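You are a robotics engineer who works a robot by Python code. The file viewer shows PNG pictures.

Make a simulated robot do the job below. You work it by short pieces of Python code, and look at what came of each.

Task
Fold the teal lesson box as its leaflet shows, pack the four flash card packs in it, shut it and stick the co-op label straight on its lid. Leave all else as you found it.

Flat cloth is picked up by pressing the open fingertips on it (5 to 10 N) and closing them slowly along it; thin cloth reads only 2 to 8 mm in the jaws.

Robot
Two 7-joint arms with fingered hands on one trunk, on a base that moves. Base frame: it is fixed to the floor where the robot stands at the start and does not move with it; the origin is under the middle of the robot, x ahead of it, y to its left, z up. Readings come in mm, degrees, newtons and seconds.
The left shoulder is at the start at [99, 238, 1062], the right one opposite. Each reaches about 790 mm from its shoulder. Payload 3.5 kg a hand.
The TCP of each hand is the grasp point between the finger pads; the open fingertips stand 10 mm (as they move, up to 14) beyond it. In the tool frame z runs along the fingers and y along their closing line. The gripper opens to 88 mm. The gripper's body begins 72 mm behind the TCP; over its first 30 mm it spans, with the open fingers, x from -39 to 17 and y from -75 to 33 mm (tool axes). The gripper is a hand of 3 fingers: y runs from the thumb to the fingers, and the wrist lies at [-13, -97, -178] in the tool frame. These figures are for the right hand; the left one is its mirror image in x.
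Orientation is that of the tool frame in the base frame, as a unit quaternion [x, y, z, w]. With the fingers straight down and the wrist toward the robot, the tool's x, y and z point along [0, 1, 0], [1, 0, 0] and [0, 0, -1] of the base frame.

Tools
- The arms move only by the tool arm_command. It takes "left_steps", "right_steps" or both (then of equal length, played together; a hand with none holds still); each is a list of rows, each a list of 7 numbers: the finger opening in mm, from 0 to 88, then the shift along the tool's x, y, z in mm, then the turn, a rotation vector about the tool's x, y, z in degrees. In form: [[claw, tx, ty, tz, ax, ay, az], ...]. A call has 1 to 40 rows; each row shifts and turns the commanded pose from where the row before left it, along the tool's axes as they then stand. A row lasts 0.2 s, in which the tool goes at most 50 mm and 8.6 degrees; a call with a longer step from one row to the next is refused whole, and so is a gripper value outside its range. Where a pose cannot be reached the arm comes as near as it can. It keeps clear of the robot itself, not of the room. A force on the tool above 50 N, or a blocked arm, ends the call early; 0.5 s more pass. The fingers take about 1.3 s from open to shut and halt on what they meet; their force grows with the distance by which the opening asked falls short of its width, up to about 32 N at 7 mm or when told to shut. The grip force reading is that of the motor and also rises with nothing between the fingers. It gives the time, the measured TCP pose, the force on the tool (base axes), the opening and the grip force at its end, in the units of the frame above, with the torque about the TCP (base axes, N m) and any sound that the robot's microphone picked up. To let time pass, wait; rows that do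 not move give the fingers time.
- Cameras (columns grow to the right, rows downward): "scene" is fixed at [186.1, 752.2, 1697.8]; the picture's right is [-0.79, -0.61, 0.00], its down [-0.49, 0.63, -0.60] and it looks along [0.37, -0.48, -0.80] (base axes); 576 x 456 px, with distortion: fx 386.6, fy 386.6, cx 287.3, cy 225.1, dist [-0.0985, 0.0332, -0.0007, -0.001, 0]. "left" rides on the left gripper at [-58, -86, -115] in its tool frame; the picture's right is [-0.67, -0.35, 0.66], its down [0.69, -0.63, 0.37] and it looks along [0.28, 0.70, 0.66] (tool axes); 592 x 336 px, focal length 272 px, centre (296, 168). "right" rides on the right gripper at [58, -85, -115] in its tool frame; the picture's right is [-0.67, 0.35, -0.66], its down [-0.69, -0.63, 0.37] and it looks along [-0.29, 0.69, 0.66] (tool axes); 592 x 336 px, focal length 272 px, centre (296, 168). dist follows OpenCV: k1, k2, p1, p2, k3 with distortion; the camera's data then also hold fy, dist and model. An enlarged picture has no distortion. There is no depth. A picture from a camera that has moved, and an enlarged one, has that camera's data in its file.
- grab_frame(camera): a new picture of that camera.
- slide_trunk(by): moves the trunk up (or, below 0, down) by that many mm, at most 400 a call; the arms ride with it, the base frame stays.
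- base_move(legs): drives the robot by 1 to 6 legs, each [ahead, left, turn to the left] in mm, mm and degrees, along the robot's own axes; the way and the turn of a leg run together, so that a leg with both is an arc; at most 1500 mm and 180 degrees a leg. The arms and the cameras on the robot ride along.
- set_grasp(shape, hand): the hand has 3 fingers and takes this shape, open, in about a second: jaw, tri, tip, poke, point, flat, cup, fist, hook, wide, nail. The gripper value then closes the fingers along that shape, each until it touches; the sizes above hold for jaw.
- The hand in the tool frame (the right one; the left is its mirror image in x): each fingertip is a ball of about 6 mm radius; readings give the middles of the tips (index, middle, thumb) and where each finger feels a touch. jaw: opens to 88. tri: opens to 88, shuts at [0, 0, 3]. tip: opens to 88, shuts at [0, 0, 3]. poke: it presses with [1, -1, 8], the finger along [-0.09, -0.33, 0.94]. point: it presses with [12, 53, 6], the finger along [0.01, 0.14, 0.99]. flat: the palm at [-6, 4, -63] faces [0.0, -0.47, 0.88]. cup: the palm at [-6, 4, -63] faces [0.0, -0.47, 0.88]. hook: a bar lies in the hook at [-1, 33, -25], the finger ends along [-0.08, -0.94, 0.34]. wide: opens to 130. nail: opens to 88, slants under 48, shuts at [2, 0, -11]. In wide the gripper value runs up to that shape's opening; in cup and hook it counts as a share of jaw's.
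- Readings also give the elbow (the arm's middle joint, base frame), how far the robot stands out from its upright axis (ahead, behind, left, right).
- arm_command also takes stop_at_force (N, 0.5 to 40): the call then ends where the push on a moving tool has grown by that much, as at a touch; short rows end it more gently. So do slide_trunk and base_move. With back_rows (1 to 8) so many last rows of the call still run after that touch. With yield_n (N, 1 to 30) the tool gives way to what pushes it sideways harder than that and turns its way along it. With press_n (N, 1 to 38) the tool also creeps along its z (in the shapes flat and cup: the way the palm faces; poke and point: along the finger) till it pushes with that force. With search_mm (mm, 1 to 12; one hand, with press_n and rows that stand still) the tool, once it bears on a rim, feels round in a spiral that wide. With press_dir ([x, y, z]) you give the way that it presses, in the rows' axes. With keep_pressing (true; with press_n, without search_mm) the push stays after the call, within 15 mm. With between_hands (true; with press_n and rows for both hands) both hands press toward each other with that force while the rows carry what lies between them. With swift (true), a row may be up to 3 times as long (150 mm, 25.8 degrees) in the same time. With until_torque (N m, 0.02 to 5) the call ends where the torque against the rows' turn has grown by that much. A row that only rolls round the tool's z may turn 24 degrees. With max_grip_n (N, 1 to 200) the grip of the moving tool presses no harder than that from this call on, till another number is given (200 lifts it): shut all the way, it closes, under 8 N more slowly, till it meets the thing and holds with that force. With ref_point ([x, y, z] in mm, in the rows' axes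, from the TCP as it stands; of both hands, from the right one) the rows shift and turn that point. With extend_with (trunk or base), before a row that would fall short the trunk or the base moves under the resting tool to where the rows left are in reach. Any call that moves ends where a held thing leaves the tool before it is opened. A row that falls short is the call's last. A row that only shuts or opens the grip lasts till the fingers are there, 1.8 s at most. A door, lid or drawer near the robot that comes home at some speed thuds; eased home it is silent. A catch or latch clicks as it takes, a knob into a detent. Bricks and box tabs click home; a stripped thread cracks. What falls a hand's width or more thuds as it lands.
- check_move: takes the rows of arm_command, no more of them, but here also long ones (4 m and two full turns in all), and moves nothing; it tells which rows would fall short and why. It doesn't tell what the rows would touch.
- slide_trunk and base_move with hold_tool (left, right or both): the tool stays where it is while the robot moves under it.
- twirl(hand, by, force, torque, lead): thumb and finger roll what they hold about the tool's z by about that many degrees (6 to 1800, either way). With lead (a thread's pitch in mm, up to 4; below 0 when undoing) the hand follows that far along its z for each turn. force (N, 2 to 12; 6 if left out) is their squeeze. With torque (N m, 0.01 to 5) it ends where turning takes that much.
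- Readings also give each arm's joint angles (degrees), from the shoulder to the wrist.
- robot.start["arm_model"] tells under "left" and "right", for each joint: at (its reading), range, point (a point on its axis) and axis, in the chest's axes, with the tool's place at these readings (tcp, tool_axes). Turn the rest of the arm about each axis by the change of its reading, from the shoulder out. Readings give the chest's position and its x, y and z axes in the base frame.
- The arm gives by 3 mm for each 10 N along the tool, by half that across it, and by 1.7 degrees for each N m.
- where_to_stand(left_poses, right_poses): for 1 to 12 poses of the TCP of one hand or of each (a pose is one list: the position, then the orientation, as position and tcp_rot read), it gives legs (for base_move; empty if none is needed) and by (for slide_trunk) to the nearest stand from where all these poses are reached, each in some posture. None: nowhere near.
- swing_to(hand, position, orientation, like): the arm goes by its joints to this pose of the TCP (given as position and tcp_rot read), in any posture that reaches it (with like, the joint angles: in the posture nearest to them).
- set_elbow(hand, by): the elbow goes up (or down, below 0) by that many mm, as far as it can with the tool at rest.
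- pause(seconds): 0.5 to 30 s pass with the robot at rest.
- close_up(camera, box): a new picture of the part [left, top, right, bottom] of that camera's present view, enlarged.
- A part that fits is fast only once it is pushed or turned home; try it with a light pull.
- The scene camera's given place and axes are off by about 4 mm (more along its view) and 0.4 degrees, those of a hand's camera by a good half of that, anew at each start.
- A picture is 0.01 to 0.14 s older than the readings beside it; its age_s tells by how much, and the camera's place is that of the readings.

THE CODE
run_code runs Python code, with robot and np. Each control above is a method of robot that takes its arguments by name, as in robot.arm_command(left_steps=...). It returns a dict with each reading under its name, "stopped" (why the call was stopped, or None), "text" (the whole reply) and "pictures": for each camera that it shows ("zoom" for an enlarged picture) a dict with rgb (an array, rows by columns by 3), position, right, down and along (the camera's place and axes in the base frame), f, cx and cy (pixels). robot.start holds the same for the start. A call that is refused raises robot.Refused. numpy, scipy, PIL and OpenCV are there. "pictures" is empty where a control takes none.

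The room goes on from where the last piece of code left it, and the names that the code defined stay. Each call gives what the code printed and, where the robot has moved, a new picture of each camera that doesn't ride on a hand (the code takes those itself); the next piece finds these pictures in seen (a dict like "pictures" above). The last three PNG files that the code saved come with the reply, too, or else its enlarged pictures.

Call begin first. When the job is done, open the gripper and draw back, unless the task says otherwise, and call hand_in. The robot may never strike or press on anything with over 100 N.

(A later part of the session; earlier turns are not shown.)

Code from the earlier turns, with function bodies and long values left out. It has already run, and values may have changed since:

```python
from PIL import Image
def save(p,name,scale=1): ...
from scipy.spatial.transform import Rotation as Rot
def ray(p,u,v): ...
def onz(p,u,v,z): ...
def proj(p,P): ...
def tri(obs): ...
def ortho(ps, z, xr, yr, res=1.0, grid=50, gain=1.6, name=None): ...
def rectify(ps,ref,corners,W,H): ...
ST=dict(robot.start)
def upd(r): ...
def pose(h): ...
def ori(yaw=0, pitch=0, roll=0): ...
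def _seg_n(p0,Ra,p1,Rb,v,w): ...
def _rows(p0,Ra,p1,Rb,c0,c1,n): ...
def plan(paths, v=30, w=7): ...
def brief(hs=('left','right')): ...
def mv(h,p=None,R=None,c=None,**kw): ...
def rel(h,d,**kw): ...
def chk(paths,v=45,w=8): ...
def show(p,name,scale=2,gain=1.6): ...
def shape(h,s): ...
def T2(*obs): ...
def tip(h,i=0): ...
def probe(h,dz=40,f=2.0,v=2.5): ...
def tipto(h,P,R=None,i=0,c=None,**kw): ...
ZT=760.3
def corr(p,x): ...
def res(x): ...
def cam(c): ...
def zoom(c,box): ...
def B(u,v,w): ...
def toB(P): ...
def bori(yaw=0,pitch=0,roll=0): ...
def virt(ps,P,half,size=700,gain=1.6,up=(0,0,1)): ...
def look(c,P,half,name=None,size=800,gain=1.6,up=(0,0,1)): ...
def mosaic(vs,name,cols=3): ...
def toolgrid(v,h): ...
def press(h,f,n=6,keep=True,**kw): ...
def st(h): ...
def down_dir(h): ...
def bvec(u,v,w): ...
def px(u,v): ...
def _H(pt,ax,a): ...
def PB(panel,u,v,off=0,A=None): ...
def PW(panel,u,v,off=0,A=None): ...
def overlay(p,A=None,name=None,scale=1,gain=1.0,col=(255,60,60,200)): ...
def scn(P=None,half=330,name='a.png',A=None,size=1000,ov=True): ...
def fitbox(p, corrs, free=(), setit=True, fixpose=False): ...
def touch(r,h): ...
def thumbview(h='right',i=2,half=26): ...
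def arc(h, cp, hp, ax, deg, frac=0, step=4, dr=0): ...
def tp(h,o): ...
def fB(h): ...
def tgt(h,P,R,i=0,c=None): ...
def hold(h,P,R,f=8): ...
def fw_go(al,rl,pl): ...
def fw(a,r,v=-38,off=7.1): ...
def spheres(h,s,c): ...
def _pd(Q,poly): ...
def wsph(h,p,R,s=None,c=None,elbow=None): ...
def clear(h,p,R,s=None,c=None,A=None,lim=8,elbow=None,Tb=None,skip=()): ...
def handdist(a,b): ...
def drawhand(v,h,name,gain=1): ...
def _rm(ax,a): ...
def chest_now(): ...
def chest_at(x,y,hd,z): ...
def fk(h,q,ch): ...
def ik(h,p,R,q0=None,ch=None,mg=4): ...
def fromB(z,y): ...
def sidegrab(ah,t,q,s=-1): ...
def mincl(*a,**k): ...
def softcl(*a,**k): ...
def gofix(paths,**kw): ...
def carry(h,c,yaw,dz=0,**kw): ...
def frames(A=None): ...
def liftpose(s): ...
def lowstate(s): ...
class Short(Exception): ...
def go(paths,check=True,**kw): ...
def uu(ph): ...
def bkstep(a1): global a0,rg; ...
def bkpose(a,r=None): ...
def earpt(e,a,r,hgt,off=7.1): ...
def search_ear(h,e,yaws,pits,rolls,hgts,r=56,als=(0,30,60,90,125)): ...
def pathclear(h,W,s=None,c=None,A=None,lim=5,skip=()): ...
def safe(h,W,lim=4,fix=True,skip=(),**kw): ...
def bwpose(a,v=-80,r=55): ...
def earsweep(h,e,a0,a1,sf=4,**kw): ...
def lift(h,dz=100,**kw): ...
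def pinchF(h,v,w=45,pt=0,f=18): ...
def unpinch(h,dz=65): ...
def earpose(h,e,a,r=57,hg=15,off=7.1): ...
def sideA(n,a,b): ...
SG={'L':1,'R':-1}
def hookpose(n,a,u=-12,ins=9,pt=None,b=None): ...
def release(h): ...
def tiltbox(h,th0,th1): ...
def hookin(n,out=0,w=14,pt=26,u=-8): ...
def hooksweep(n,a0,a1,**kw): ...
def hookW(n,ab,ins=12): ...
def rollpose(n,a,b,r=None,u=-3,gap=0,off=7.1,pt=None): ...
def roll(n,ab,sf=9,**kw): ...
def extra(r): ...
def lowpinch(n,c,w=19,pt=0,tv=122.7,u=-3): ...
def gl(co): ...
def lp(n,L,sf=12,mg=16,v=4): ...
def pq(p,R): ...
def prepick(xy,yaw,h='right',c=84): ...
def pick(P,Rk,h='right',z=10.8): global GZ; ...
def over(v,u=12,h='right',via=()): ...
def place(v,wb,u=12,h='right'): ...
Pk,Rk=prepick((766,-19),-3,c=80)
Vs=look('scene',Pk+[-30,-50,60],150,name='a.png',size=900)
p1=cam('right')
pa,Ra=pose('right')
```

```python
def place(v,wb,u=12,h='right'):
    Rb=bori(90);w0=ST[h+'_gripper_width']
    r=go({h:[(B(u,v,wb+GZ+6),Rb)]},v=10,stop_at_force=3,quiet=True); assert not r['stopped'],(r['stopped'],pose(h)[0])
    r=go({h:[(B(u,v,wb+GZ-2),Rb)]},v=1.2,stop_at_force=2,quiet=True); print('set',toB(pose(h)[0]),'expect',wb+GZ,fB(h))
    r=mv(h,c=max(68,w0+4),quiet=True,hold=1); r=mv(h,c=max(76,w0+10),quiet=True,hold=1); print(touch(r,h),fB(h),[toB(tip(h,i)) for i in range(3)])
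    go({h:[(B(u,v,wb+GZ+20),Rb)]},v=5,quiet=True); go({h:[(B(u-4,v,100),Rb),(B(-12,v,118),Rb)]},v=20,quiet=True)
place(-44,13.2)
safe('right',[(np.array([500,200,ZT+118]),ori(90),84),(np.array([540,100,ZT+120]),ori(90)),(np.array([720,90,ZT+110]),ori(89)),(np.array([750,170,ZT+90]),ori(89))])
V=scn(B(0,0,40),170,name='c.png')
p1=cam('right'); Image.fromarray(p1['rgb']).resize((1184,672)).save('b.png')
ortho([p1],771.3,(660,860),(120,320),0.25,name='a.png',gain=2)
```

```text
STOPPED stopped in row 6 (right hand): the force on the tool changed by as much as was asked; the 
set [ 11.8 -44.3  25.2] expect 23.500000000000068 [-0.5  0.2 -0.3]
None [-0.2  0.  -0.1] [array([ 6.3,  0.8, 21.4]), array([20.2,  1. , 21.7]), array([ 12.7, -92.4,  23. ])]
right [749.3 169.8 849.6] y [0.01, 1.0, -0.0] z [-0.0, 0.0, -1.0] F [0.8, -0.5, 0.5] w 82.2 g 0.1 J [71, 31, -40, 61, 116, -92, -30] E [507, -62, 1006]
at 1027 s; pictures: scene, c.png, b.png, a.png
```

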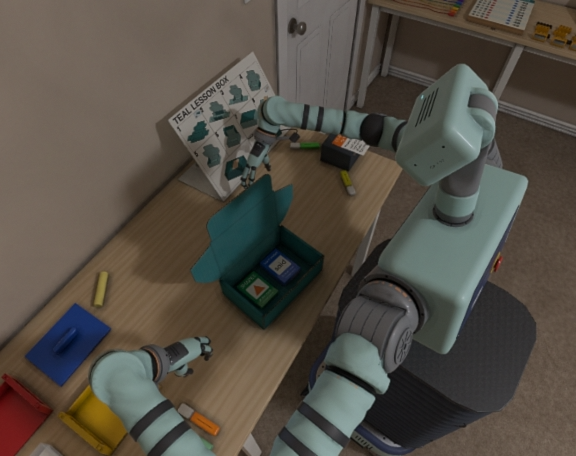

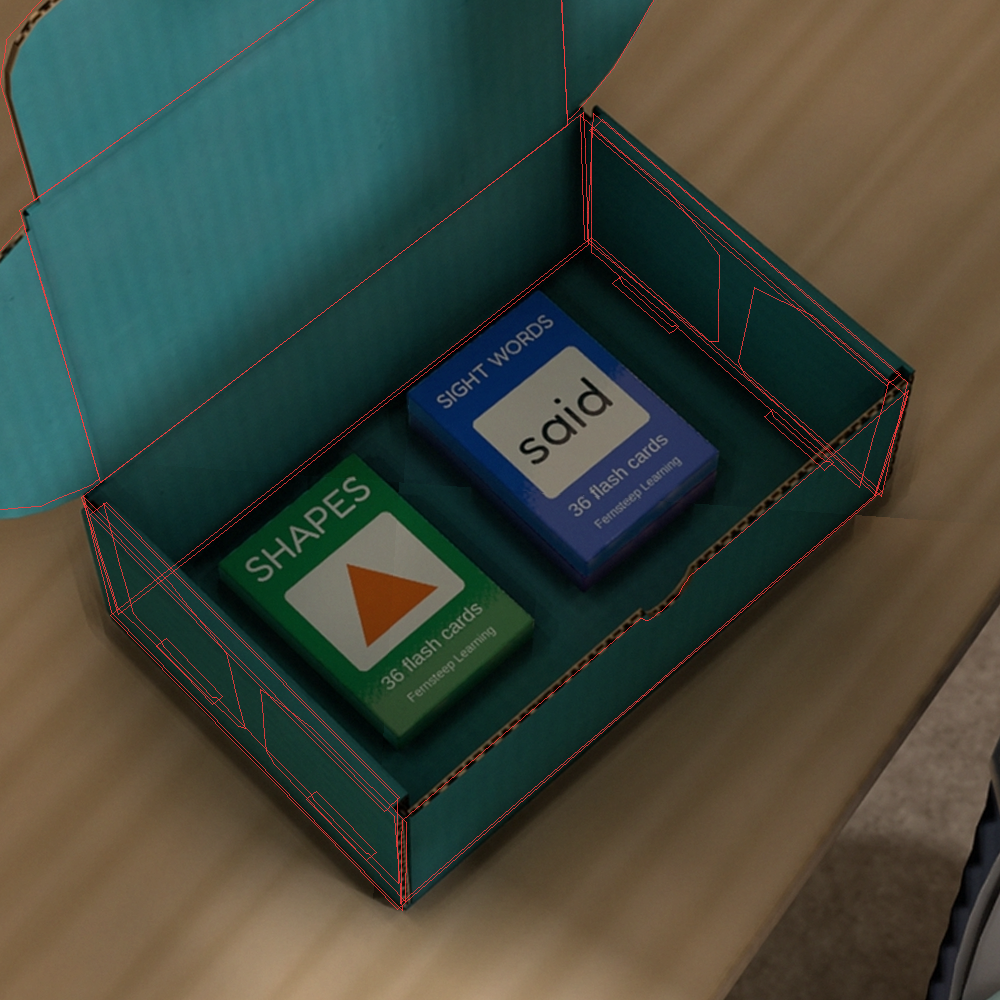

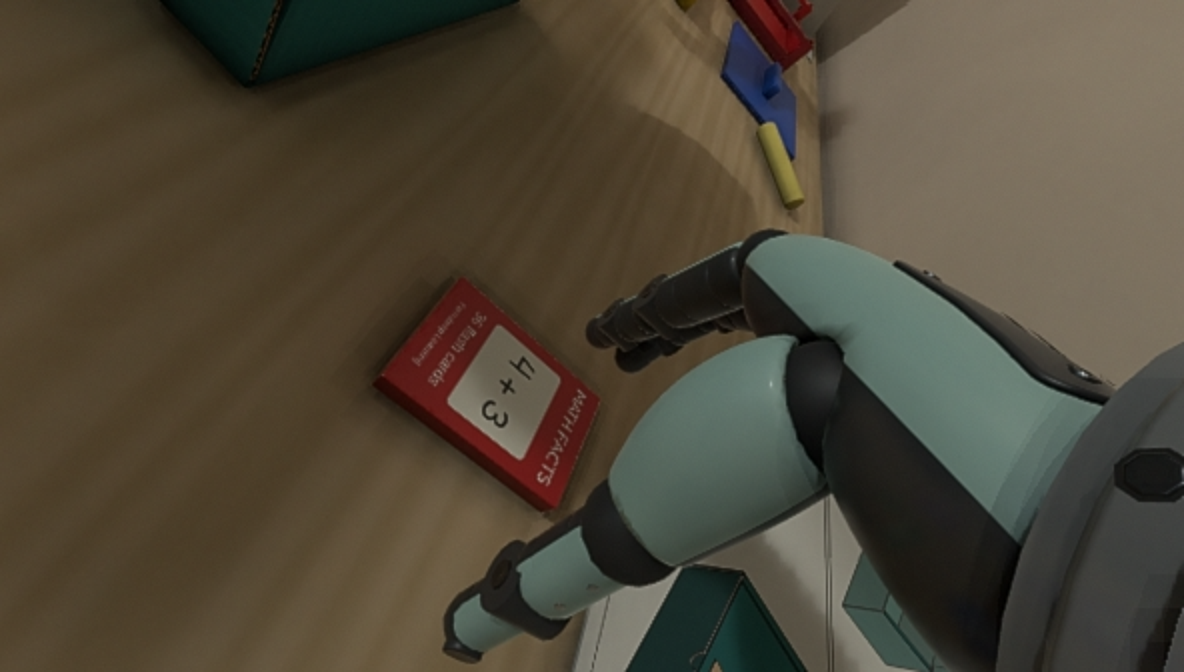

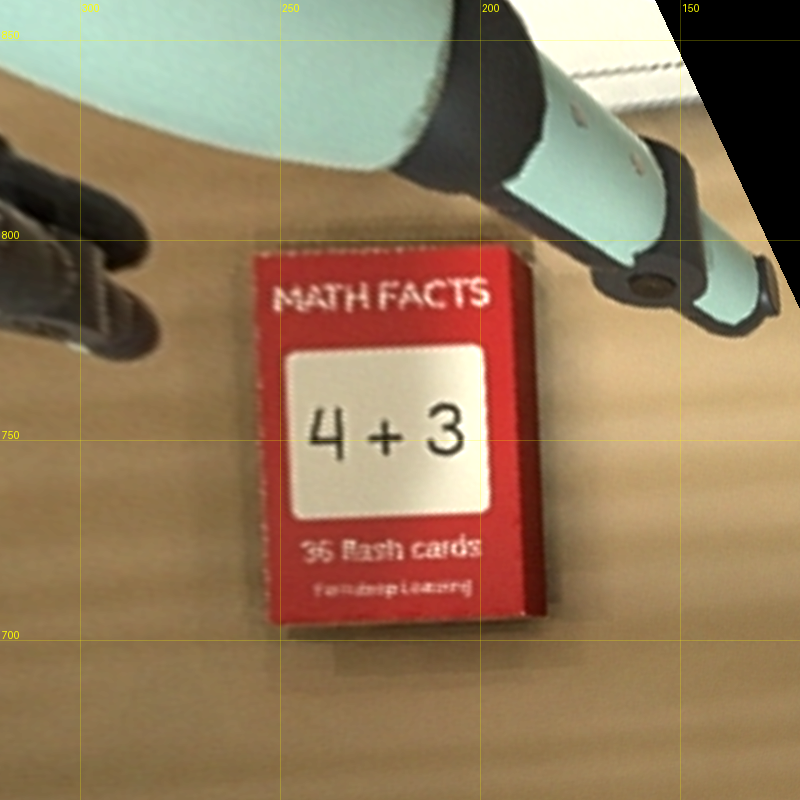

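```python
Pk,Rk=prepick((750,225),2.3)
gofix({'right':[(Pk+[0,0,26],Rk)]},v=12)
pick(Pk,Rk,z=11.2)
pa,Ra=pose('right')
p1=cam('right'); Image.fromarray(p1['rgb']).resize((1184,672)).save('b.png')
over(45,via=[(np.array([pa[0],pa[1]-10,ZT+70]),Ra),(np.array([720,90,ZT+110]),ori(90)),(np.array([520,90,ZT+118]),ori(88)),(np.array([500,250,ZT+118]),ori(88))])
V=scn(B(0,0,60),170,name='a.png')
```

```text
right [751.9 225.5 820.2] y [-0.04, 1.0, -0.0] z [0.01, 0.0, -1.0] F [-0.2, -0.1, -0.1] w 82.2 g 0.0 J [73, 22, -42, 52, 112, -88, -36] E [512, -14, 1003]
right [748.8 225.  786.1] y [-0.04, 1.0, 0.0] z [-0.0, 0.0, -1.0] F [-0.9, 0.8, 0.2] w 82.2 g 0.1 J [71, 19, -42, 47, 110, -86, -42] E [508, -3, 988]
down None [749.5 226.1 771.8] [-0.7 -0.7 -0.6]
right_touch: [[4.9, 32.7, 2.4], [-9.0, 33.1, 3.9], [-0.2, -30.4, 2.3]] 63.9 12.1 [ 0.2 -0.   0.2] [np.float64(6.9), np.float64(8.9), np.float64(8.2)]
lifted [-0.04, -0.04, -0.59] right_touch: [[5.5, 33.3, 2.9], [-8.5, 32.7, 3.2], [-0.2, -30.5, 2.5]] 63.2 11.9 11.600000000000023
right [537.5 427.  862.1] y [0.09, 1.0, 0.0] z [0.0, 0.0, -1.0] F [0.6, -0.2, -0.4] w 64.9 g 12.4 J [71, 9, -57, 94, 82, -83, 25] E [496, 52, 969]
[(6.5, 'midM', 'iL'), (6.5, 'midP', 'iL'), (7.9, 'midD', 'iL')]
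at 1043 s; pictures: scene, b.png, a.png
```

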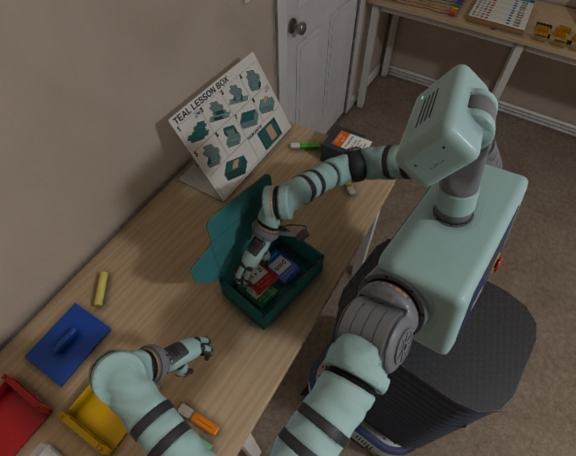

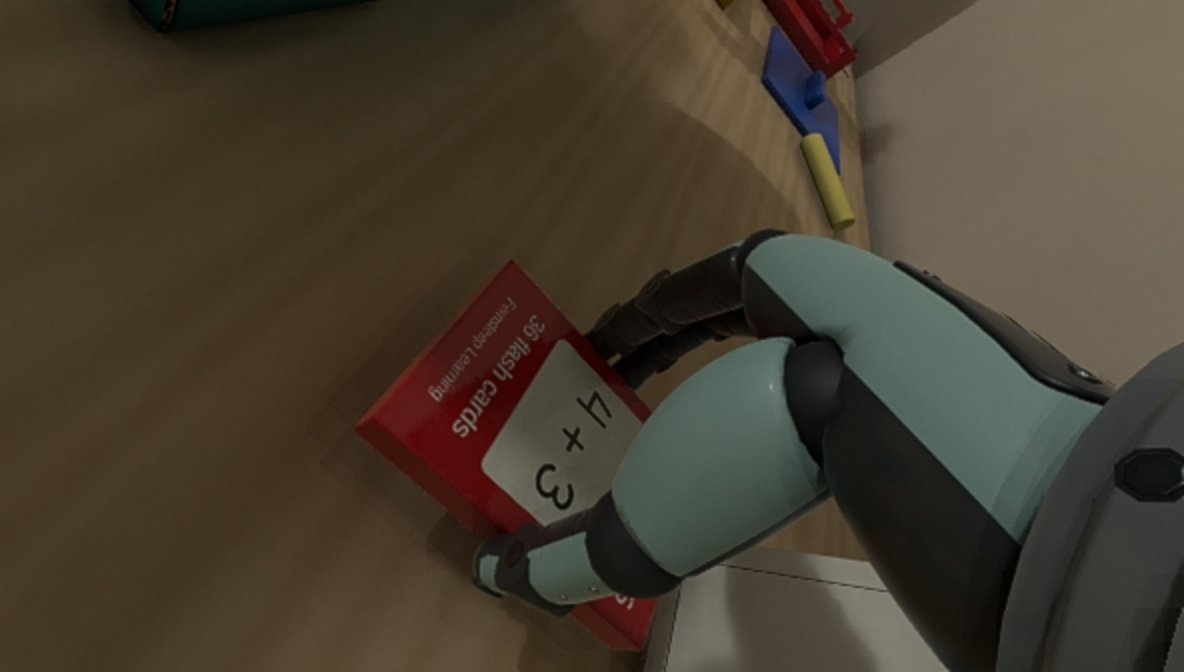

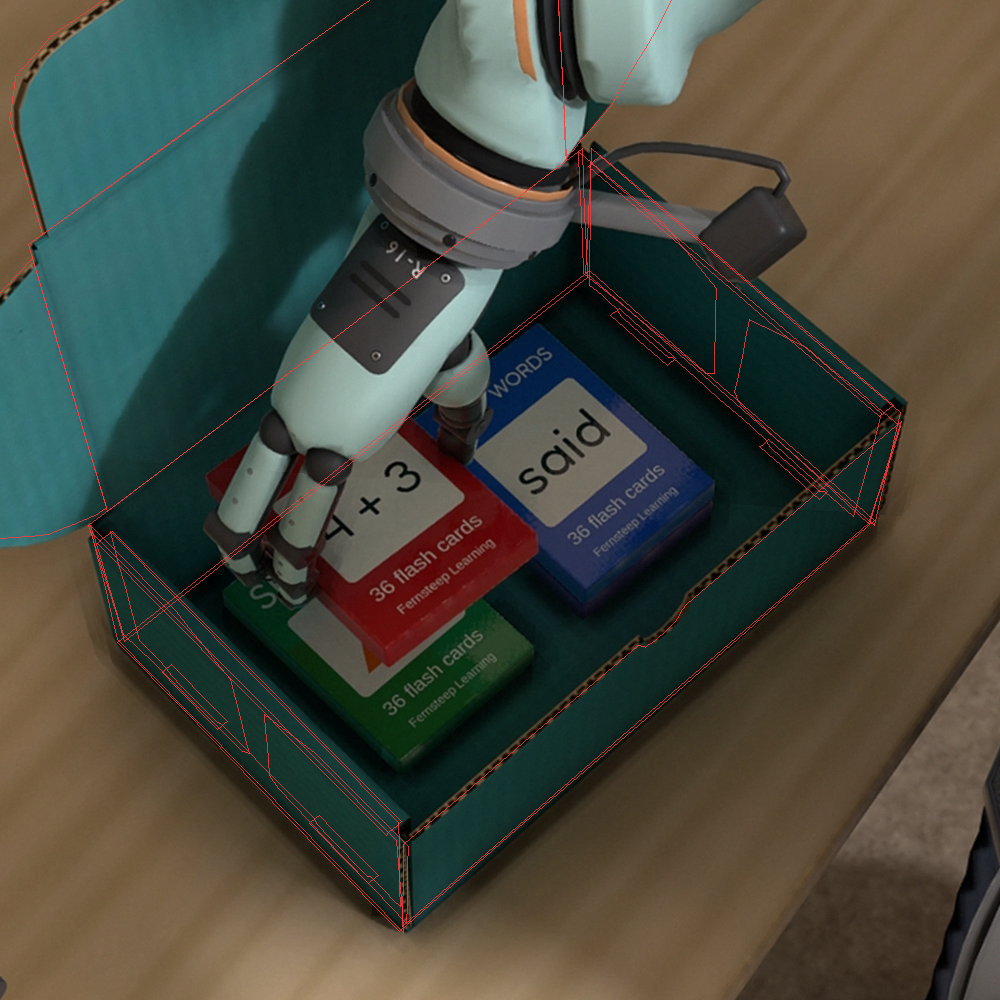

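```python
place(43.5,13.2)
safe('right',[(B(-30,-150,140),bori(80))])
V=scn(B(0,0,60),200,name='a.png')
p1=cam('right'); overlay(p1,None,'b.png',2,gain=2)
```

```text
STOPPED stopped in row 7 (right hand): the force on the tool changed by as much as was asked; the 
set [12.  44.  25.4] expect 24.800000000000022 [-0.3  0.1 -0.2]
None [0.3 0.1 0.2] [array([ 6.6, 84.1, 20.1]), array([21.1, 88. , 21.9]), array([11.6, -0.7, 22.3])]
right [481.6 236.6 901.4] y [0.27, 0.96, -0.0] z [0.0, -0.0, -1.0] F [0.0, -0.1, -0.3] w 79.6 g 0.0 J [61, 43, -50, 138, 89, -91, 47] E [463, -132, 984]
at 1055 s; pictures: scene, a.png, b.png
```

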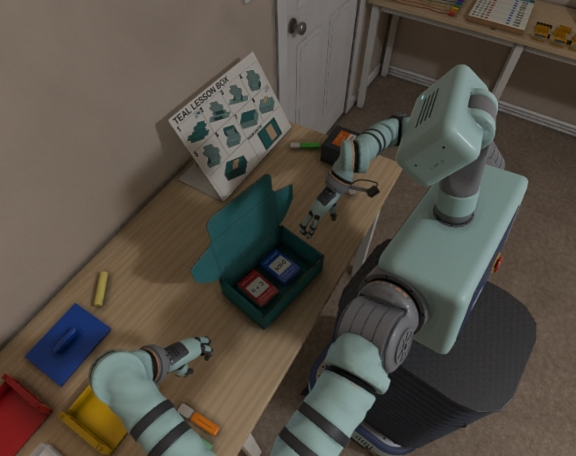

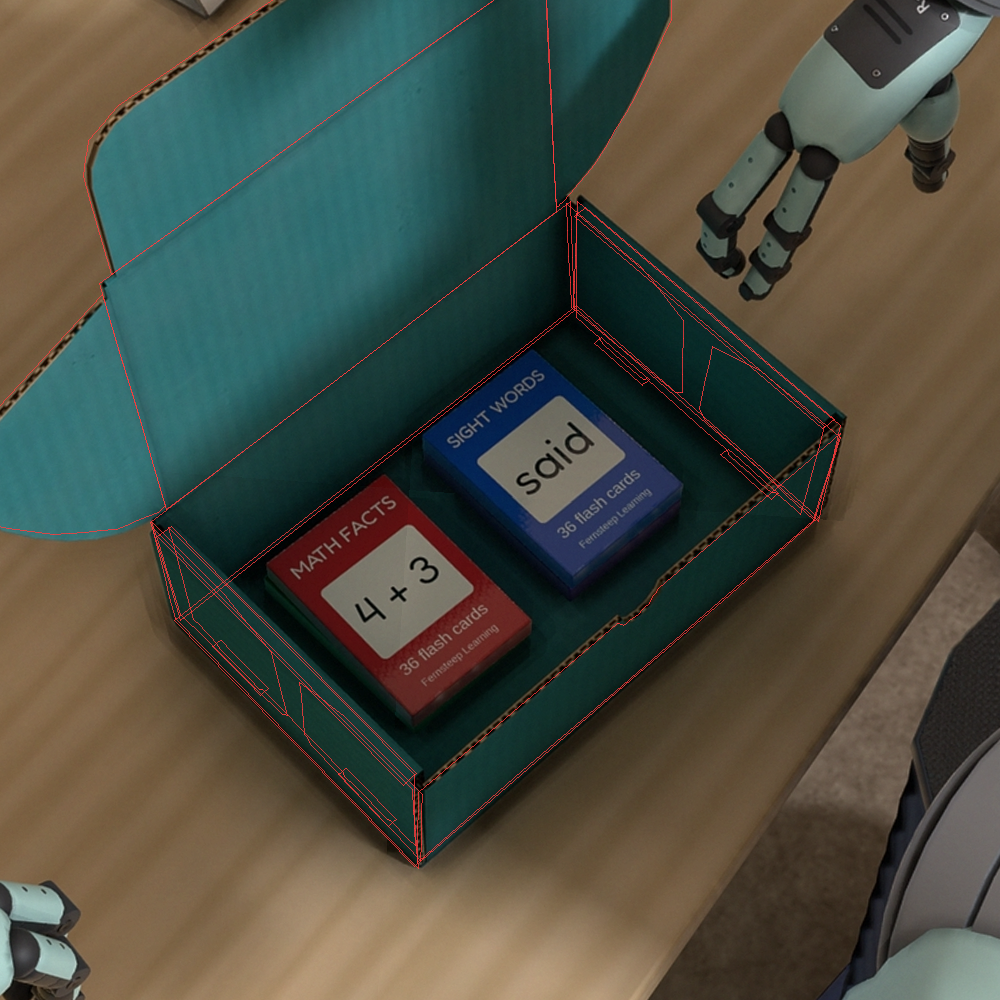

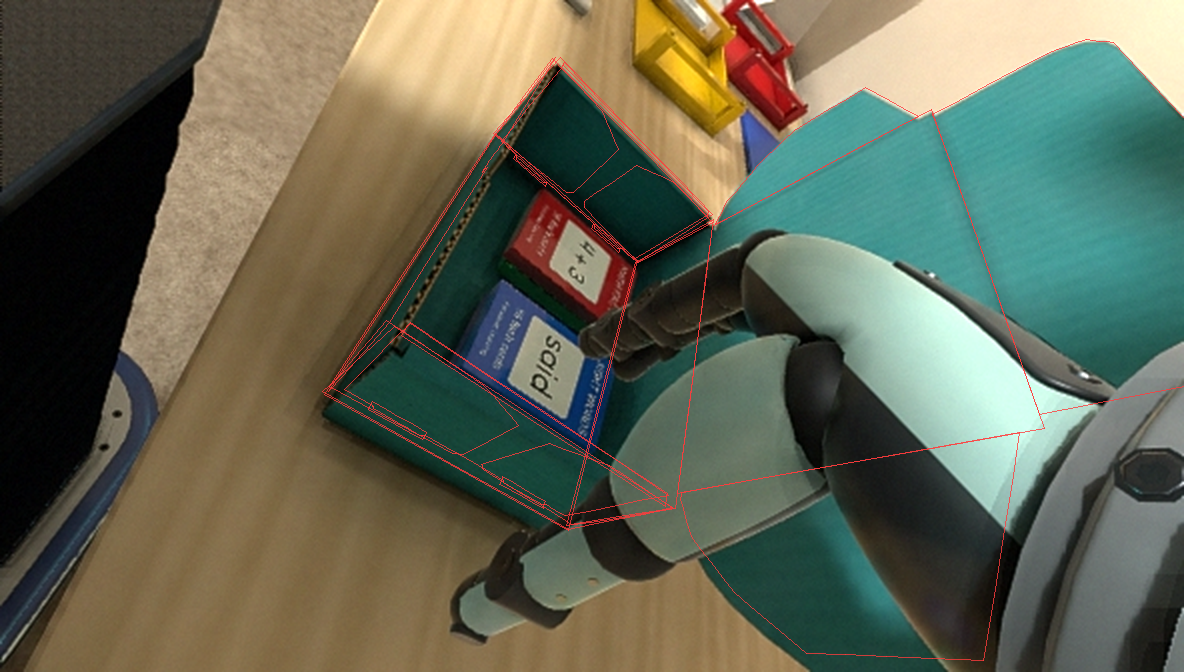

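```python
def fork(n,th,r1=57,r2=None,d1=22,d2=None,lean=0,gap=0,A=None):
    s=SG[n];r2=np.interp(th,[0,60,125],[24,28,42]) if r2 is None else r2;d2=d1 if d2 is None else d2
    A={**(A or {}),'d'+n:th}
    T=PB('d'+n,289.6-0.351*r1-d1,s*(105.3+r1),-7.1-gap,A);F=PB('d'+n,289.6-0.351*r2-d2,s*(105.3+r2),7.1+gap,A)
    y=F-T;L=np.linalg.norm(y);y/=L;up=frames(A)['lid'][:3,0];z=-up-(-up@y)*y;z/=np.linalg.norm(z)
    Rf=fromB(z,y)*Rot.from_euler('y',s*lean,degrees=True)
    return (B(*((T+F)/2))-Rf.apply([0,-0.5,2.5]),Rf,float(L-13))
for th in (0,20,40,60,80,100,115,125):
    pf,Rf,cf=fork('L',th);yv=Rf.apply([0,1,0])
    print(th,toB(pf),round(cf,1),'yaw',round(np.degrees(np.arctan2(yv[1],yv[0]))),'pitch',round(np.degrees(np.arcsin(yv[2]))),clear('left',pf,Rf,'tip',cf,{'dL':th},lim=8))
for bs in [(100,385,-5,1112),(150,385,-5,1112),(150,385,-5,1175),(120,385,-5,1230)]:
    ch=chest_at(*bs);print(bs)
    for h,n in (('left','L'),('right','R')):
        q=[45,55,-20,80,140,-100,-50]
        for th in (0,40,80,125):
            pf,Rf,cf=fork(n,th);q,e,E=ik(h,pf,Rf,q0=q,ch=ch);print('  ',h,th,round(e,1),q.round().astype(int).tolist(),E.round())
```

```text
0 [ 87.1 146.1 182.5] 24.7 yaw -117 pitch 19 [(-2.1, 'midM', 'dL'), (-2.1, 'midP', 'dL'), (-0.2, 'idxT', 'dL'), (-0.0, 'thbT', 'dL'), (0.6, 'idxD', 'dL'), (1.3, 'idxM', 'dL'), (2.1, 'thbD', 'dL'), (3.2, 'thbM', 'dL'), (4.7, 'midD', 'dL'), (6.7, 'idxP', 'dL')]
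20 [ 72.9 144.3 183.2] 23.4 yaw -98 pitch 18 [(-2.3, 'midM', 'dL'), (-2.3, 'midP', 'dL'), (-0.1, 'idxT', 'dL'), (-0.0, 'thbT', 'dL'), (0.6, 'idxD', 'dL'), (1.3, 'idxM', 'dL'), (2.2, 'thbD', 'dL'), (3.4, 'thbM', 'dL'), (4.7, 'midD', 'dL'), (6.7, 'idxP', 'dL')]
40 [ 60.  137.6 183.9] 22.1 yaw -79 pitch 17 [(-2.4, 'midM', 'dL'), (-2.4, 'midP', 'dL'), (-0.1, 'idxT', 'dL'), (-0.0, 'thbT', 'dL'), (0.6, 'idxD', 'dL'), (1.3, 'idxM', 'dL'), (2.3, 'thbD', 'dL'), (3.6, 'thbM', 'dL'), (4.6, 'midD', 'dL'), (6.8, 'idxP', 'dL')]
60 [ 50.  126.8 184.4] 20.9 yaw -60 pitch 15 [(-2.6, 'midM', 'dL'), (-2.6, 'midP', 'dL'), (-0.1, 'idxT', 'dL'), (-0.0, 'thbT', 'dL'), (0.6, 'idxD', 'dL'), (1.4, 'idxM', 'dL'), (2.4, 'thbD', 'dL'), (3.9, 'thbM', 'dL'), (4.6, 'midD', 'dL'), (6.9, 'idxP', 'dL')]
80 [ 42.8 113.2 184.1] 16.8 yaw -44 pitch 14 [(-2.8, 'midM', 'dL'), (-2.8, 'midP', 'dL'), (-0.1, 'idxT', 'dL'), (-0.0, 'thbT', 'dL'), (0.7, 'idxD', 'dL'), (1.5, 'idxM', 'dL'), (2.9, 'thbD', 'dL'), (4.5, 'midD', 'dL'), (4.7, 'thbM', 'dL'), (7.2, 'idxP', 'dL')]
100 [ 40.6  97.3 183.5] 12.9 yaw -29 pitch 12 [(-2.5, 'midM', 'dL'), (-2.3, 'midP', 'dL'), (-0.1, 'idxT', 'dL'), (0.0, 'thbT', 'dL'), (0.8, 'idxD', 'dL'), (1.6, 'idxM', 'dL'), (3.4, 'thbD', 'dL'), (4.1, 'midD', 'dL'), (5.8, 'thbM', 'dL'), (7.5, 'idxP', 'dL')]
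115 [ 42.8  84.9 182.8] 10.1 yaw -19 pitch 11 [(-3.0, 'midM', 'dL'), (-1.0, 'midP', 'dL'), (-0.1, 'idxT', 'dL'), (0.0, 'thbT', 'dL'), (0.8, 'idxD', 'dL'), (1.7, 'idxM', 'dL'), (3.7, 'midD', 'dL'), (3.9, 'thbD', 'dL'), (6.7, 'thbM', 'dL'), (8.0, 'idxP', 'dL')]
125 [ 46.2  76.9 182.2] 8.3 yaw -13 pitch 10 [(-2.9, 'midM', 'dL'), (-0.0, 'idxT', 'dL'), (0.0, 'thbT', 'dL'), (0.4, 'midP', 'dL'), (0.9, 'idxD', 'dL'), (1.9, 'idxM', 'dL'), (3.3, 'midD', 'dL'), (4.2, 'thbD', 'dL'), (7.3, 'thbM', 'dL')]
(100, 385, -5, 1112)
   left 0 2.2 [60, 41, -17, 72, 160, -136, -20] [452. 734. 989.]
   left 40 0.0 [40, 36, 2, 107, 122, -113, 5] [382. 752. 910.]
   left 80 0.0 [34, 28, 0, 131, 87, -114, 42] [354. 723. 872.]
   left 125 0.0 [39, 5, -12, 134, 59, -147, 76] [355. 600. 850.]
   right 0 0.0 [68, 42, -35, 73, 156, -113, -33] [ 405.  -12. 1018.]
   right 40 0.0 [49, 48, -21, 109, 114, -83, 0] [335. -58. 965.]
   right 80 0.0 [45, 39, -23, 130, 75, -97, 55] [332. -27. 927.]
   right 125 0.0 [46, 6, -26, 127, 57, -146, 90] [344. 135. 870.]
(150, 385, -5, 1112)
   left 0 0.0 [55, 51, -25, 88, 160, -118, -27] [474. 785. 997.]
   left 40 0.0 [34, 51, -5, 119, 122, -92, 1] [399. 819. 942.]
   left 80 5.6 [30, 29, -1, 140, 90, -118, 49] [385. 737. 866.]
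   left 125 14.2 [43, 22, -25, 140, 84, -160, 111] [440. 671. 881.]
   right 0 0.0 [61, 48, -34, 89, 154, -106, -30] [ 424.  -45. 1007.]
   right 40 0.0 [43, 52, -19, 121, 113, -80, 5] [354. -80. 963.]
   right 80 1.1 [34, 10, -7, 140, 82, -134, 54] [342.  97. 841.]
   right 125 0.0 [35, -8, -25, 137, 47, -155, 80] [336. 203. 842.]
(150, 385, -5, 1175)
   left 0 0.0 [52, 48, -34, 78, 156, -114, -41] [ 456.  774. 1054.]
   left 40 0.0 [29, 51, -16, 111, 117, -81, -14] [ 369.  824. 1004.]
   left 80 0.0 [19, 37, -12, 134, 72, -90, 35] [327. 781. 939.]
   left 125 0.0 [21, 10, -22, 136, 42, -126, 67] [323. 643. 889.]
   right 0 0.0 [54, 41, -36, 79, 149, -108, -39] [ 404.  -21. 1044.]
   right 40 0.0 [33, 43, -21, 113, 107, -81, -6] [319. -51. 985.]
   right 80 0.0 [24, 28, -21, 133, 64, -97, 42] [289.  12. 922.]
   right 125 0.0 [24, 2, -30, 130, 33, -126, 69] [290. 148. 891.]
(120, 385, -5, 1230)
   left 0 0.0 [53, 39, -34, 61, 152, -119, -49] [ 439.  736. 1092.]
   left 40 0.0 [28, 43, -16, 99, 114, -83, -24] [ 342.  792. 1029.]
   left 80 0.0 [15, 27, -10, 123, 67, -85, 18] [275. 739. 962.]
   left 125 0.0 [15, 4, -19, 126, 27, -104, 48] [257. 623. 932.]
   right 0 0.0 [55, 33, -35, 62, 145, -112, -47] [ 389.   16. 1083.]
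   right 40 0.0 [32, 35, -21, 101, 104, -82, -17] [ 291.  -19. 1014.]
   right 80 0.0 [19, 18, -18, 122, 57, -89, 24] [235.  57. 950.]
   right 125 0.0 [18, -2, -26, 120, 18, -104, 52] [229. 167. 937.]
at 1055 s; pictures: none, as the robot has not moved
```

```python
mv('right',B(-20,-210,140),quiet=True)
r=upd(robot.base_move(legs=[[-28,168,-4.5]],hold_tool='both')); print(r['stopped'],ST['robot x, y, heading'],ST['chest position']); brief(('left','right'))
r=upd(robot.slide_trunk(by=105)); print(r['stopped'],ST['chest position'],ST['trunk travel left (down, up)']); brief(('left','right'))
print(toB(ST['chest position']),toB(pose('left')[0]),toB(pose('right')[0]))
shape('left','tip');shape('right','tip')
V=scn(B(40,0,130),230,name='a.png')
```

```text
None [128.2, 420.5, -4.8] [156.2, 416.6, 1113.9]
left [469.9 680.9 930.5] y [-0.08, -0.99, 0.07] z [-0.0, -0.07, -1.0] F [0.0, -0.3, -0.4] w 27.7 g 0.2 J [1, 75, 16, 129, 144, -95, -25] E [257, 942, 1036]
right [483.4 174.7 900.2] y [0.26, 0.97, -0.0] z [0.0, -0.0, -1.0] F [-0.8, 0.0, 1.0] w 79.5 g 0.1 J [31, 76, -19, 130, 119, -78, -8] E [256, -112, 1040]
None [122.4, 420.9, 1219.9] [-298.0, 156.0]
left [ 468.   680.4 1035. ] y [-0.08, -0.99, 0.07] z [-0.01, -0.07, -1.0] F [0.4, 0.0, -0.9] w 27.7 g 0.0 J [8, 85, -3, 122, 145, -84, -36] E [253, 952, 1190]
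right [ 485.3  175.3 1002.4] y [0.26, 0.97, -0.0] z [0.01, -0.0, -1.0] F [-0.5, 0.9, 0.3] w 79.5 g 0.1 J [39, 77, -37, 122, 120, -70, -15] E [248, -107, 1179]
[-402.     4.   459.6] [-79.3 291.5 274.7] [ -19.8 -210.4  242.1]
left tip [[0.5, 49.3, 2.5], [6.8, -2.3, -35.4], [-0.3, -48.8, 1.7]] 82.7
right tip [[-0.1, 45.3, 2.9], [-8.2, -3.0, -35.1], [0.5, -50.1, 1.2]] 84.0
at 1064 s; pictures: scene, a.png
```

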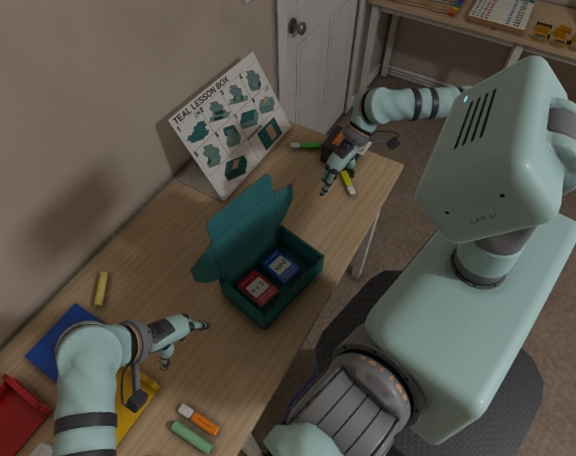

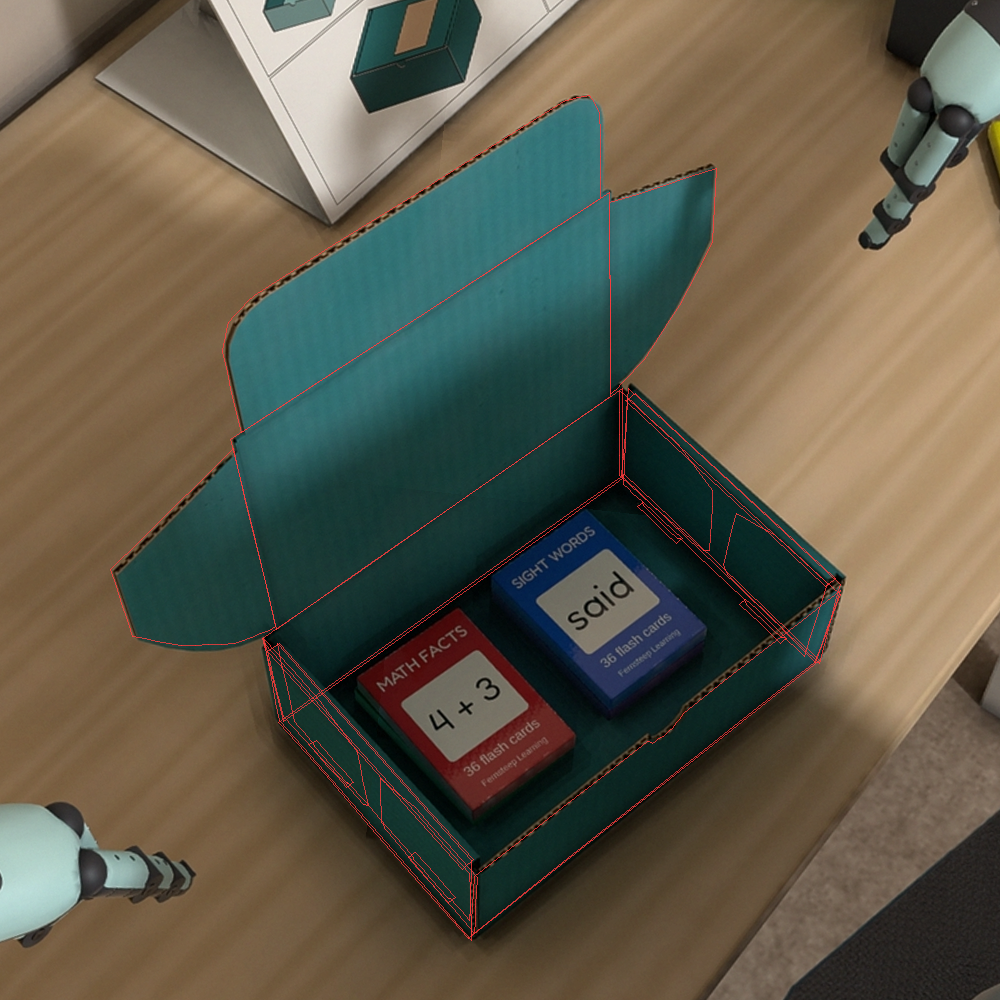

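```python
shape('left','jaw');shape('right','jaw')
def fork(n,th,r1=57,r2=None,d1=22,d2=None,lean=0,gap=0,A=None,up_=0):
    s=SG[n];r2=np.interp(th,[0,60,100,125],[22,27,38,47]) if r2 is None else r2;d2=d1 if d2 is None else d2
    A={**(A or {}),'d'+n:th}
    T=PB('d'+n,289.6-0.351*r1-d1+up_,s*(105.3+r1),-7.1-gap,A);F=PB('d'+n,289.6-0.351*r2-d2+up_,s*(105.3+r2),7.1+gap,A)
    y=F-T;L=np.linalg.norm(y);y/=L;upv=frames(A)['lid'][:3,0];z=-upv-(-upv@y)*y;z/=np.linalg.norm(z)
    Ly=np.sqrt(L*L-81);c=max(Ly-13,0)
    Rf=fromB(z,y)*Rot.from_euler('y',s*lean,degrees=True)*Rot.from_euler('z',s*np.degrees(np.arctan2(9,Ly)),degrees=True)
    return (B(*T)-Rf.apply([0,-7-c/2,2.5]),Rf,float(c))
for n,h in (('L','left'),('R','right')):
  for th in (0,40,80,100,115,125):
    pf,Rf,cf=fork(n,th);yv=Rf.apply([0,1,0])
    print(th,toB(pf),round(cf,1),'yaw',round(np.degrees(np.arctan2(yv[1],yv[0]))),'pitch',round(np.degrees(np.arcsin(yv[2]))),[x for x in clear(h,pf,Rf,'jaw',cf,{'d'+n:th},lim=9) if x[0]<1 or x[2]!='d'+n])
for th in (100,115,125):
    a_=fork('L',th);b_=fork('R',th);print(handdist(('left',a_[0],a_[1],'jaw',a_[2]),('right',b_[0],b_[1],'jaw',b_[2])))
```

```text
left jaw [[-4.5, 48.8, 2.2], [8.9, 45.3, 3.0], [-0.2, -49.6, 1.7]] 83.8
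right jaw [[5.3, 49.8, 2.7], [-8.9, 43.9, 4.1], [0.5, -50.1, 1.2]] 86.4
0 [ 83.3 147.7 182.8] 25.7 yaw -130 pitch 20 [(-0.1, 'midT', 'dL'), (-0.1, 'thbT', 'dL')]
40 [ 55.9 136.9 184.1] 22.3 yaw -93 pitch 17 [(-0.1, 'thbT', 'dL'), (-0.0, 'midT', 'dL')]
80 [ 38.8 110.7 184. ] 15.2 yaw -62 pitch 14 [(0.0, 'midT', 'dL'), (-0.0, 'thbT', 'dL')]
100 [ 36.5  94.  183.1] 9.9 yaw -53 pitch 12 [(-0.0, 'thbT', 'dL'), (0.1, 'midT', 'dL')]
115 [ 37.8  80.9 182.1] 5.1 yaw -53 pitch 9 [(0.0, 'thbT', 'dL'), (0.1, 'midT', 'dL')]
125 [ 40.6  72.4 181.3] 2.3 yaw -55 pitch 7 [(0.1, 'midT', 'dL'), (0.1, 'thbT', 'dL')]
0 [  83.3 -147.7  182.8] 25.7 yaw 120 pitch 20 [(-0.1, 'midT', 'dR'), (-0.1, 'thbT', 'dR')]
40 [  55.9 -136.9  184.1] 22.3 yaw 83 pitch 17 [(-0.1, 'thbT', 'dR'), (-0.0, 'midT', 'dR')]
80 [  38.8 -110.7  184. ] 15.2 yaw 53 pitch 14 [(0.0, 'midT', 'dR'), (-0.0, 'thbT', 'dR')]
100 [ 36.5 -94.  183.1] 9.9 yaw 43 pitch 12 [(-0.0, 'thbT', 'dR'), (0.1, 'midT', 'dR')]
115 [ 37.8 -80.9 182.1] 5.1 yaw 43 pitch 9 [(0.0, 'thbT', 'dR'), (0.1, 'midT', 'dR')]
125 [ 40.6 -72.4 181.3] 2.3 yaw 46 pitch 7 [(0.1, 'midT', 'dR'), (0.1, 'thbT', 'dR')]
(137.6, 'idxP', 'idxP')
(106.5, 'idxP', 'idxP')
(85.7, 'idxP', 'idxP')
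at 1066 s; pictures: scene
```

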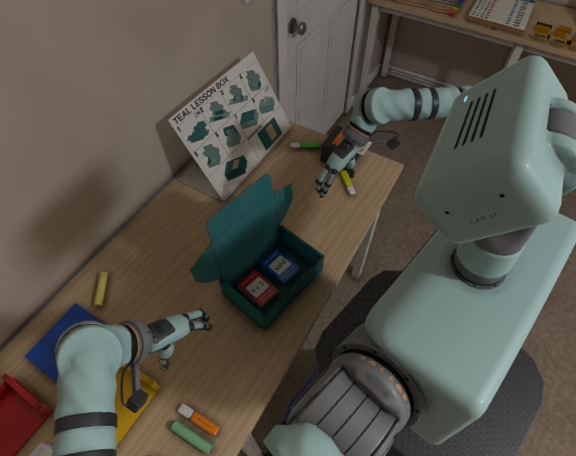

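```python
def fk2(n,th,**kw): return fork(n,th,r2=np.interp(th,[0,30,60,100,125],[13,18,24,34,44]),**kw)
for n,h in (('L','left'),('R','right')):
    for th in (0,30,60,100,125):
        pf,Rf,cf=fk2(n,th);yv=Rf.apply([0,1,0])
        print(th,toB(pf),round(cf,1),'yaw',round(np.degrees(np.arctan2(yv[1],yv[0]))),'pitch',round(np.degrees(np.arcsin(yv[2]))),[x for x in clear(h,pf,Rf,'jaw',cf,{'d'+n:th},lim=9) if x[0]<1 or x[2]!='d'+n])
    W=[fk2(n,0,gap=5,up_=50),fk2(n,0,gap=5)]
    print(pathclear(h,W,c=38,lim=3))
    print(chk({h:W+[fk2(n,t_) for t_ in range(0,130,10)]})[:600])
```

```text
0 [ 83.1 142.7 184.4] 34.9 yaw -123 pitch 20 [(-0.1, 'midT', 'dL'), (-0.1, 'thbT', 'dL'), (0.9, 'midD', 'dL'), (5.2, 'midM', 'lid'), (5.3, 'midP', 'lid'), (5.4, 'midD', 'lid'), (7.4, 'midT', 'lid')]
30 [ 63.7 138.2 184.9] 29.8 yaw -96 pitch 18 [(-0.1, 'midT', 'dL'), (-0.1, 'thbT', 'dL'), (8.9, 'midM', 'lid'), (8.9, 'midP', 'lid')]
60 [ 47.6 123.9 184.9] 23.7 yaw -71 pitch 16 [(-0.1, 'thbT', 'dL'), (-0.0, 'midT', 'dL')]
100 [ 39.   93.9 183.7] 13.7 yaw -45 pitch 13 [(0.0, 'midT', 'dL'), (-0.0, 'thbT', 'dL')]
125 [ 42.4  72.7 181.6] 4.6 yaw -45 pitch 9 [(0.0, 'thbT', 'dL'), (0.1, 'midT', 'dL')]
[]
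every row is in reach
left fingertips at the last pose, as now bent (base frame): [[601.0, 419.0, 951.0], [612.0, 428.0, 951.0], [534.0, 490.0, 935.0]]
0 [  83.1 -142.7  184.4] 34.9 yaw 113 pitch 20 [(-0.1, 'midT', 'dR'), (-0.1, 'thbT', 'dR'), (0.9, 'midD', 'dR'), (5.2, 'midM', 'lid'), (5.3, 'midP', 'lid'), (5.4, 'midD', 'lid'), (7.4, 'midT', 'lid')]
30 [  63.7 -138.2  184.9] 29.8 yaw 86 pitch 18 [(-0.1, 'midT', 'dR'), (-0.1, 'thbT', 'dR'), (8.9, 'midM', 'lid'), (8.9, 'midP', 'lid')]
60 [  47.6 -123.9  184.9] 23.7 yaw 62 pitch 16 [(-0.1, 'thbT', 'dR'), (-0.0, 'midT', 'dR')]
100 [ 39.  -93.9 183.7] 13.7 yaw 36 pitch 13 [(0.0, 'midT', 'dR'), (-0.0, 'thbT', 'dR')]
125 [ 42.4 -72.7 181.6] 4.6 yaw 35 pitch 9 [(0.0, 'thbT', 'dR'), (0.1, 'midT', 'dR')]
[]
every row is in reach
right fingertips at the last pose, as now bent (base frame): [[595.0, 334.0, 947.0], [598.0, 319.0, 945.0], [515.0, 275.0, 932.0]]
at 1066 s; pictures: scene
```

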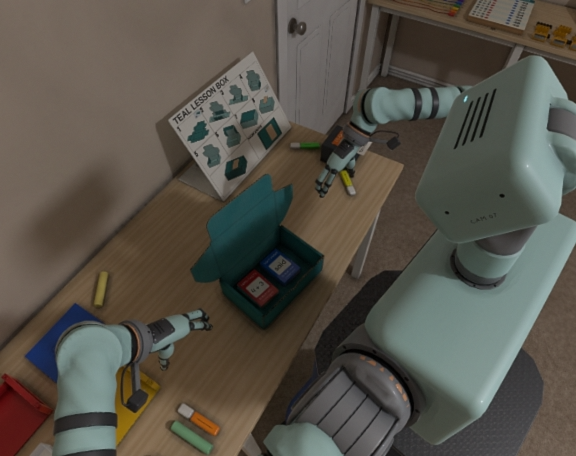

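```python
mv('left',c=38,quiet=True);mv('right',c=38,quiet=True)
HL={'left':'L','right':'R'}
Wd={h:[(fk2(n,0,gap=4,up_=50)[0]+bvec(-15,SG[n]*40,10),)+fk2(n,0,gap=4)[1:],fk2(n,0,gap=4,up_=38)] for h,n in HL.items()}
for h in Wd: print(pathclear(h,Wd[h],lim=4))
gofix(Wd)
V=scn(B(70,0,170),230,name='a.png')
pL_=cam('left'); overlay(pL_,None,'b.png',2,gain=1.5)
pR_=cam('right'); overlay(pR_,None,'c.png',2,gain=1.5)
```

```text
[]
[]
Traceback (most recent call last):
  File "code145", line 5, in <module>
    gofix(Wd)
    ~~~~~^^^^
  File "code42", line 3, in gofix
    r=go(paths,quiet=True,**kw)
  File "code54", line 7, in go
    if 'every row is in reach' not in t: raise Short(t.split('\n')[0])
                                         ^^^^^^^^^^^^^^^^^^^^^^^^^^^^^
Short: left hand would fall short: row 7 (row 7: joint 5 at its end (1 is at the shoulder); short by 9.0 mm and 2.0 degrees; another posture of the arm reaches the last pose; with extend_with the robot looks for a place from which the rows are in reach)
at 1070 s; pictures: scene
```

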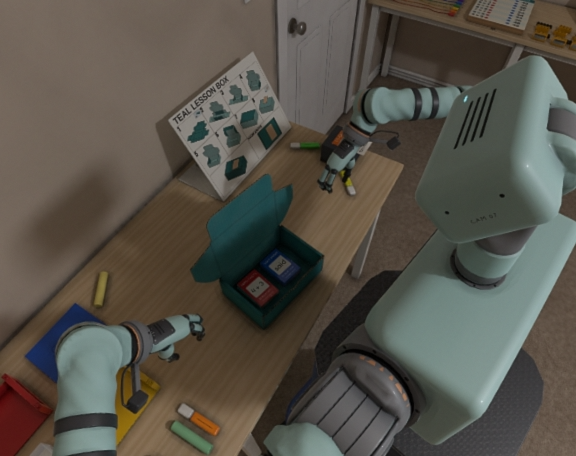

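```python
Wd={h:[(fk2(n,0,gap=4,up_=45)[0]+bvec(-15,SG[n]*25,5),bori(-SG[n]*100,18),38),fk2(n,0,gap=4,up_=38)] for h,n in HL.items()}
for h in Wd: print(pathclear(h,Wd[h],lim=4))
gofix(Wd)
V=scn(B(70,0,170),230,name='a.png')
pL_=cam('left'); overlay(pL_,None,'b.png',2,gain=1.5)
pR_=cam('right'); overlay(pR_,None,'c.png',2,gain=1.5)
```

```text
[]
[]
left [621.8 518.3 982.4] y [-0.62, -0.71, 0.33] z [-0.22, -0.25, -0.94] F [0.8, -1.0, -0.2] w 36.8 g 0.1 J [61, 37, -42, 58, 162, -126, -50] E [465, 745, 1119]
right [594.7 232.7 982.4] y [-0.49, 0.81, 0.34] z [-0.18, 0.29, -0.94] F [0.2, -0.2, -0.3] w 37.9 g 0.0 J [62, 38, -45, 58, 164, -126, -51] E [406, 41, 1128]
at 1073 s; pictures: scene, a.png, b.png, c.png
```

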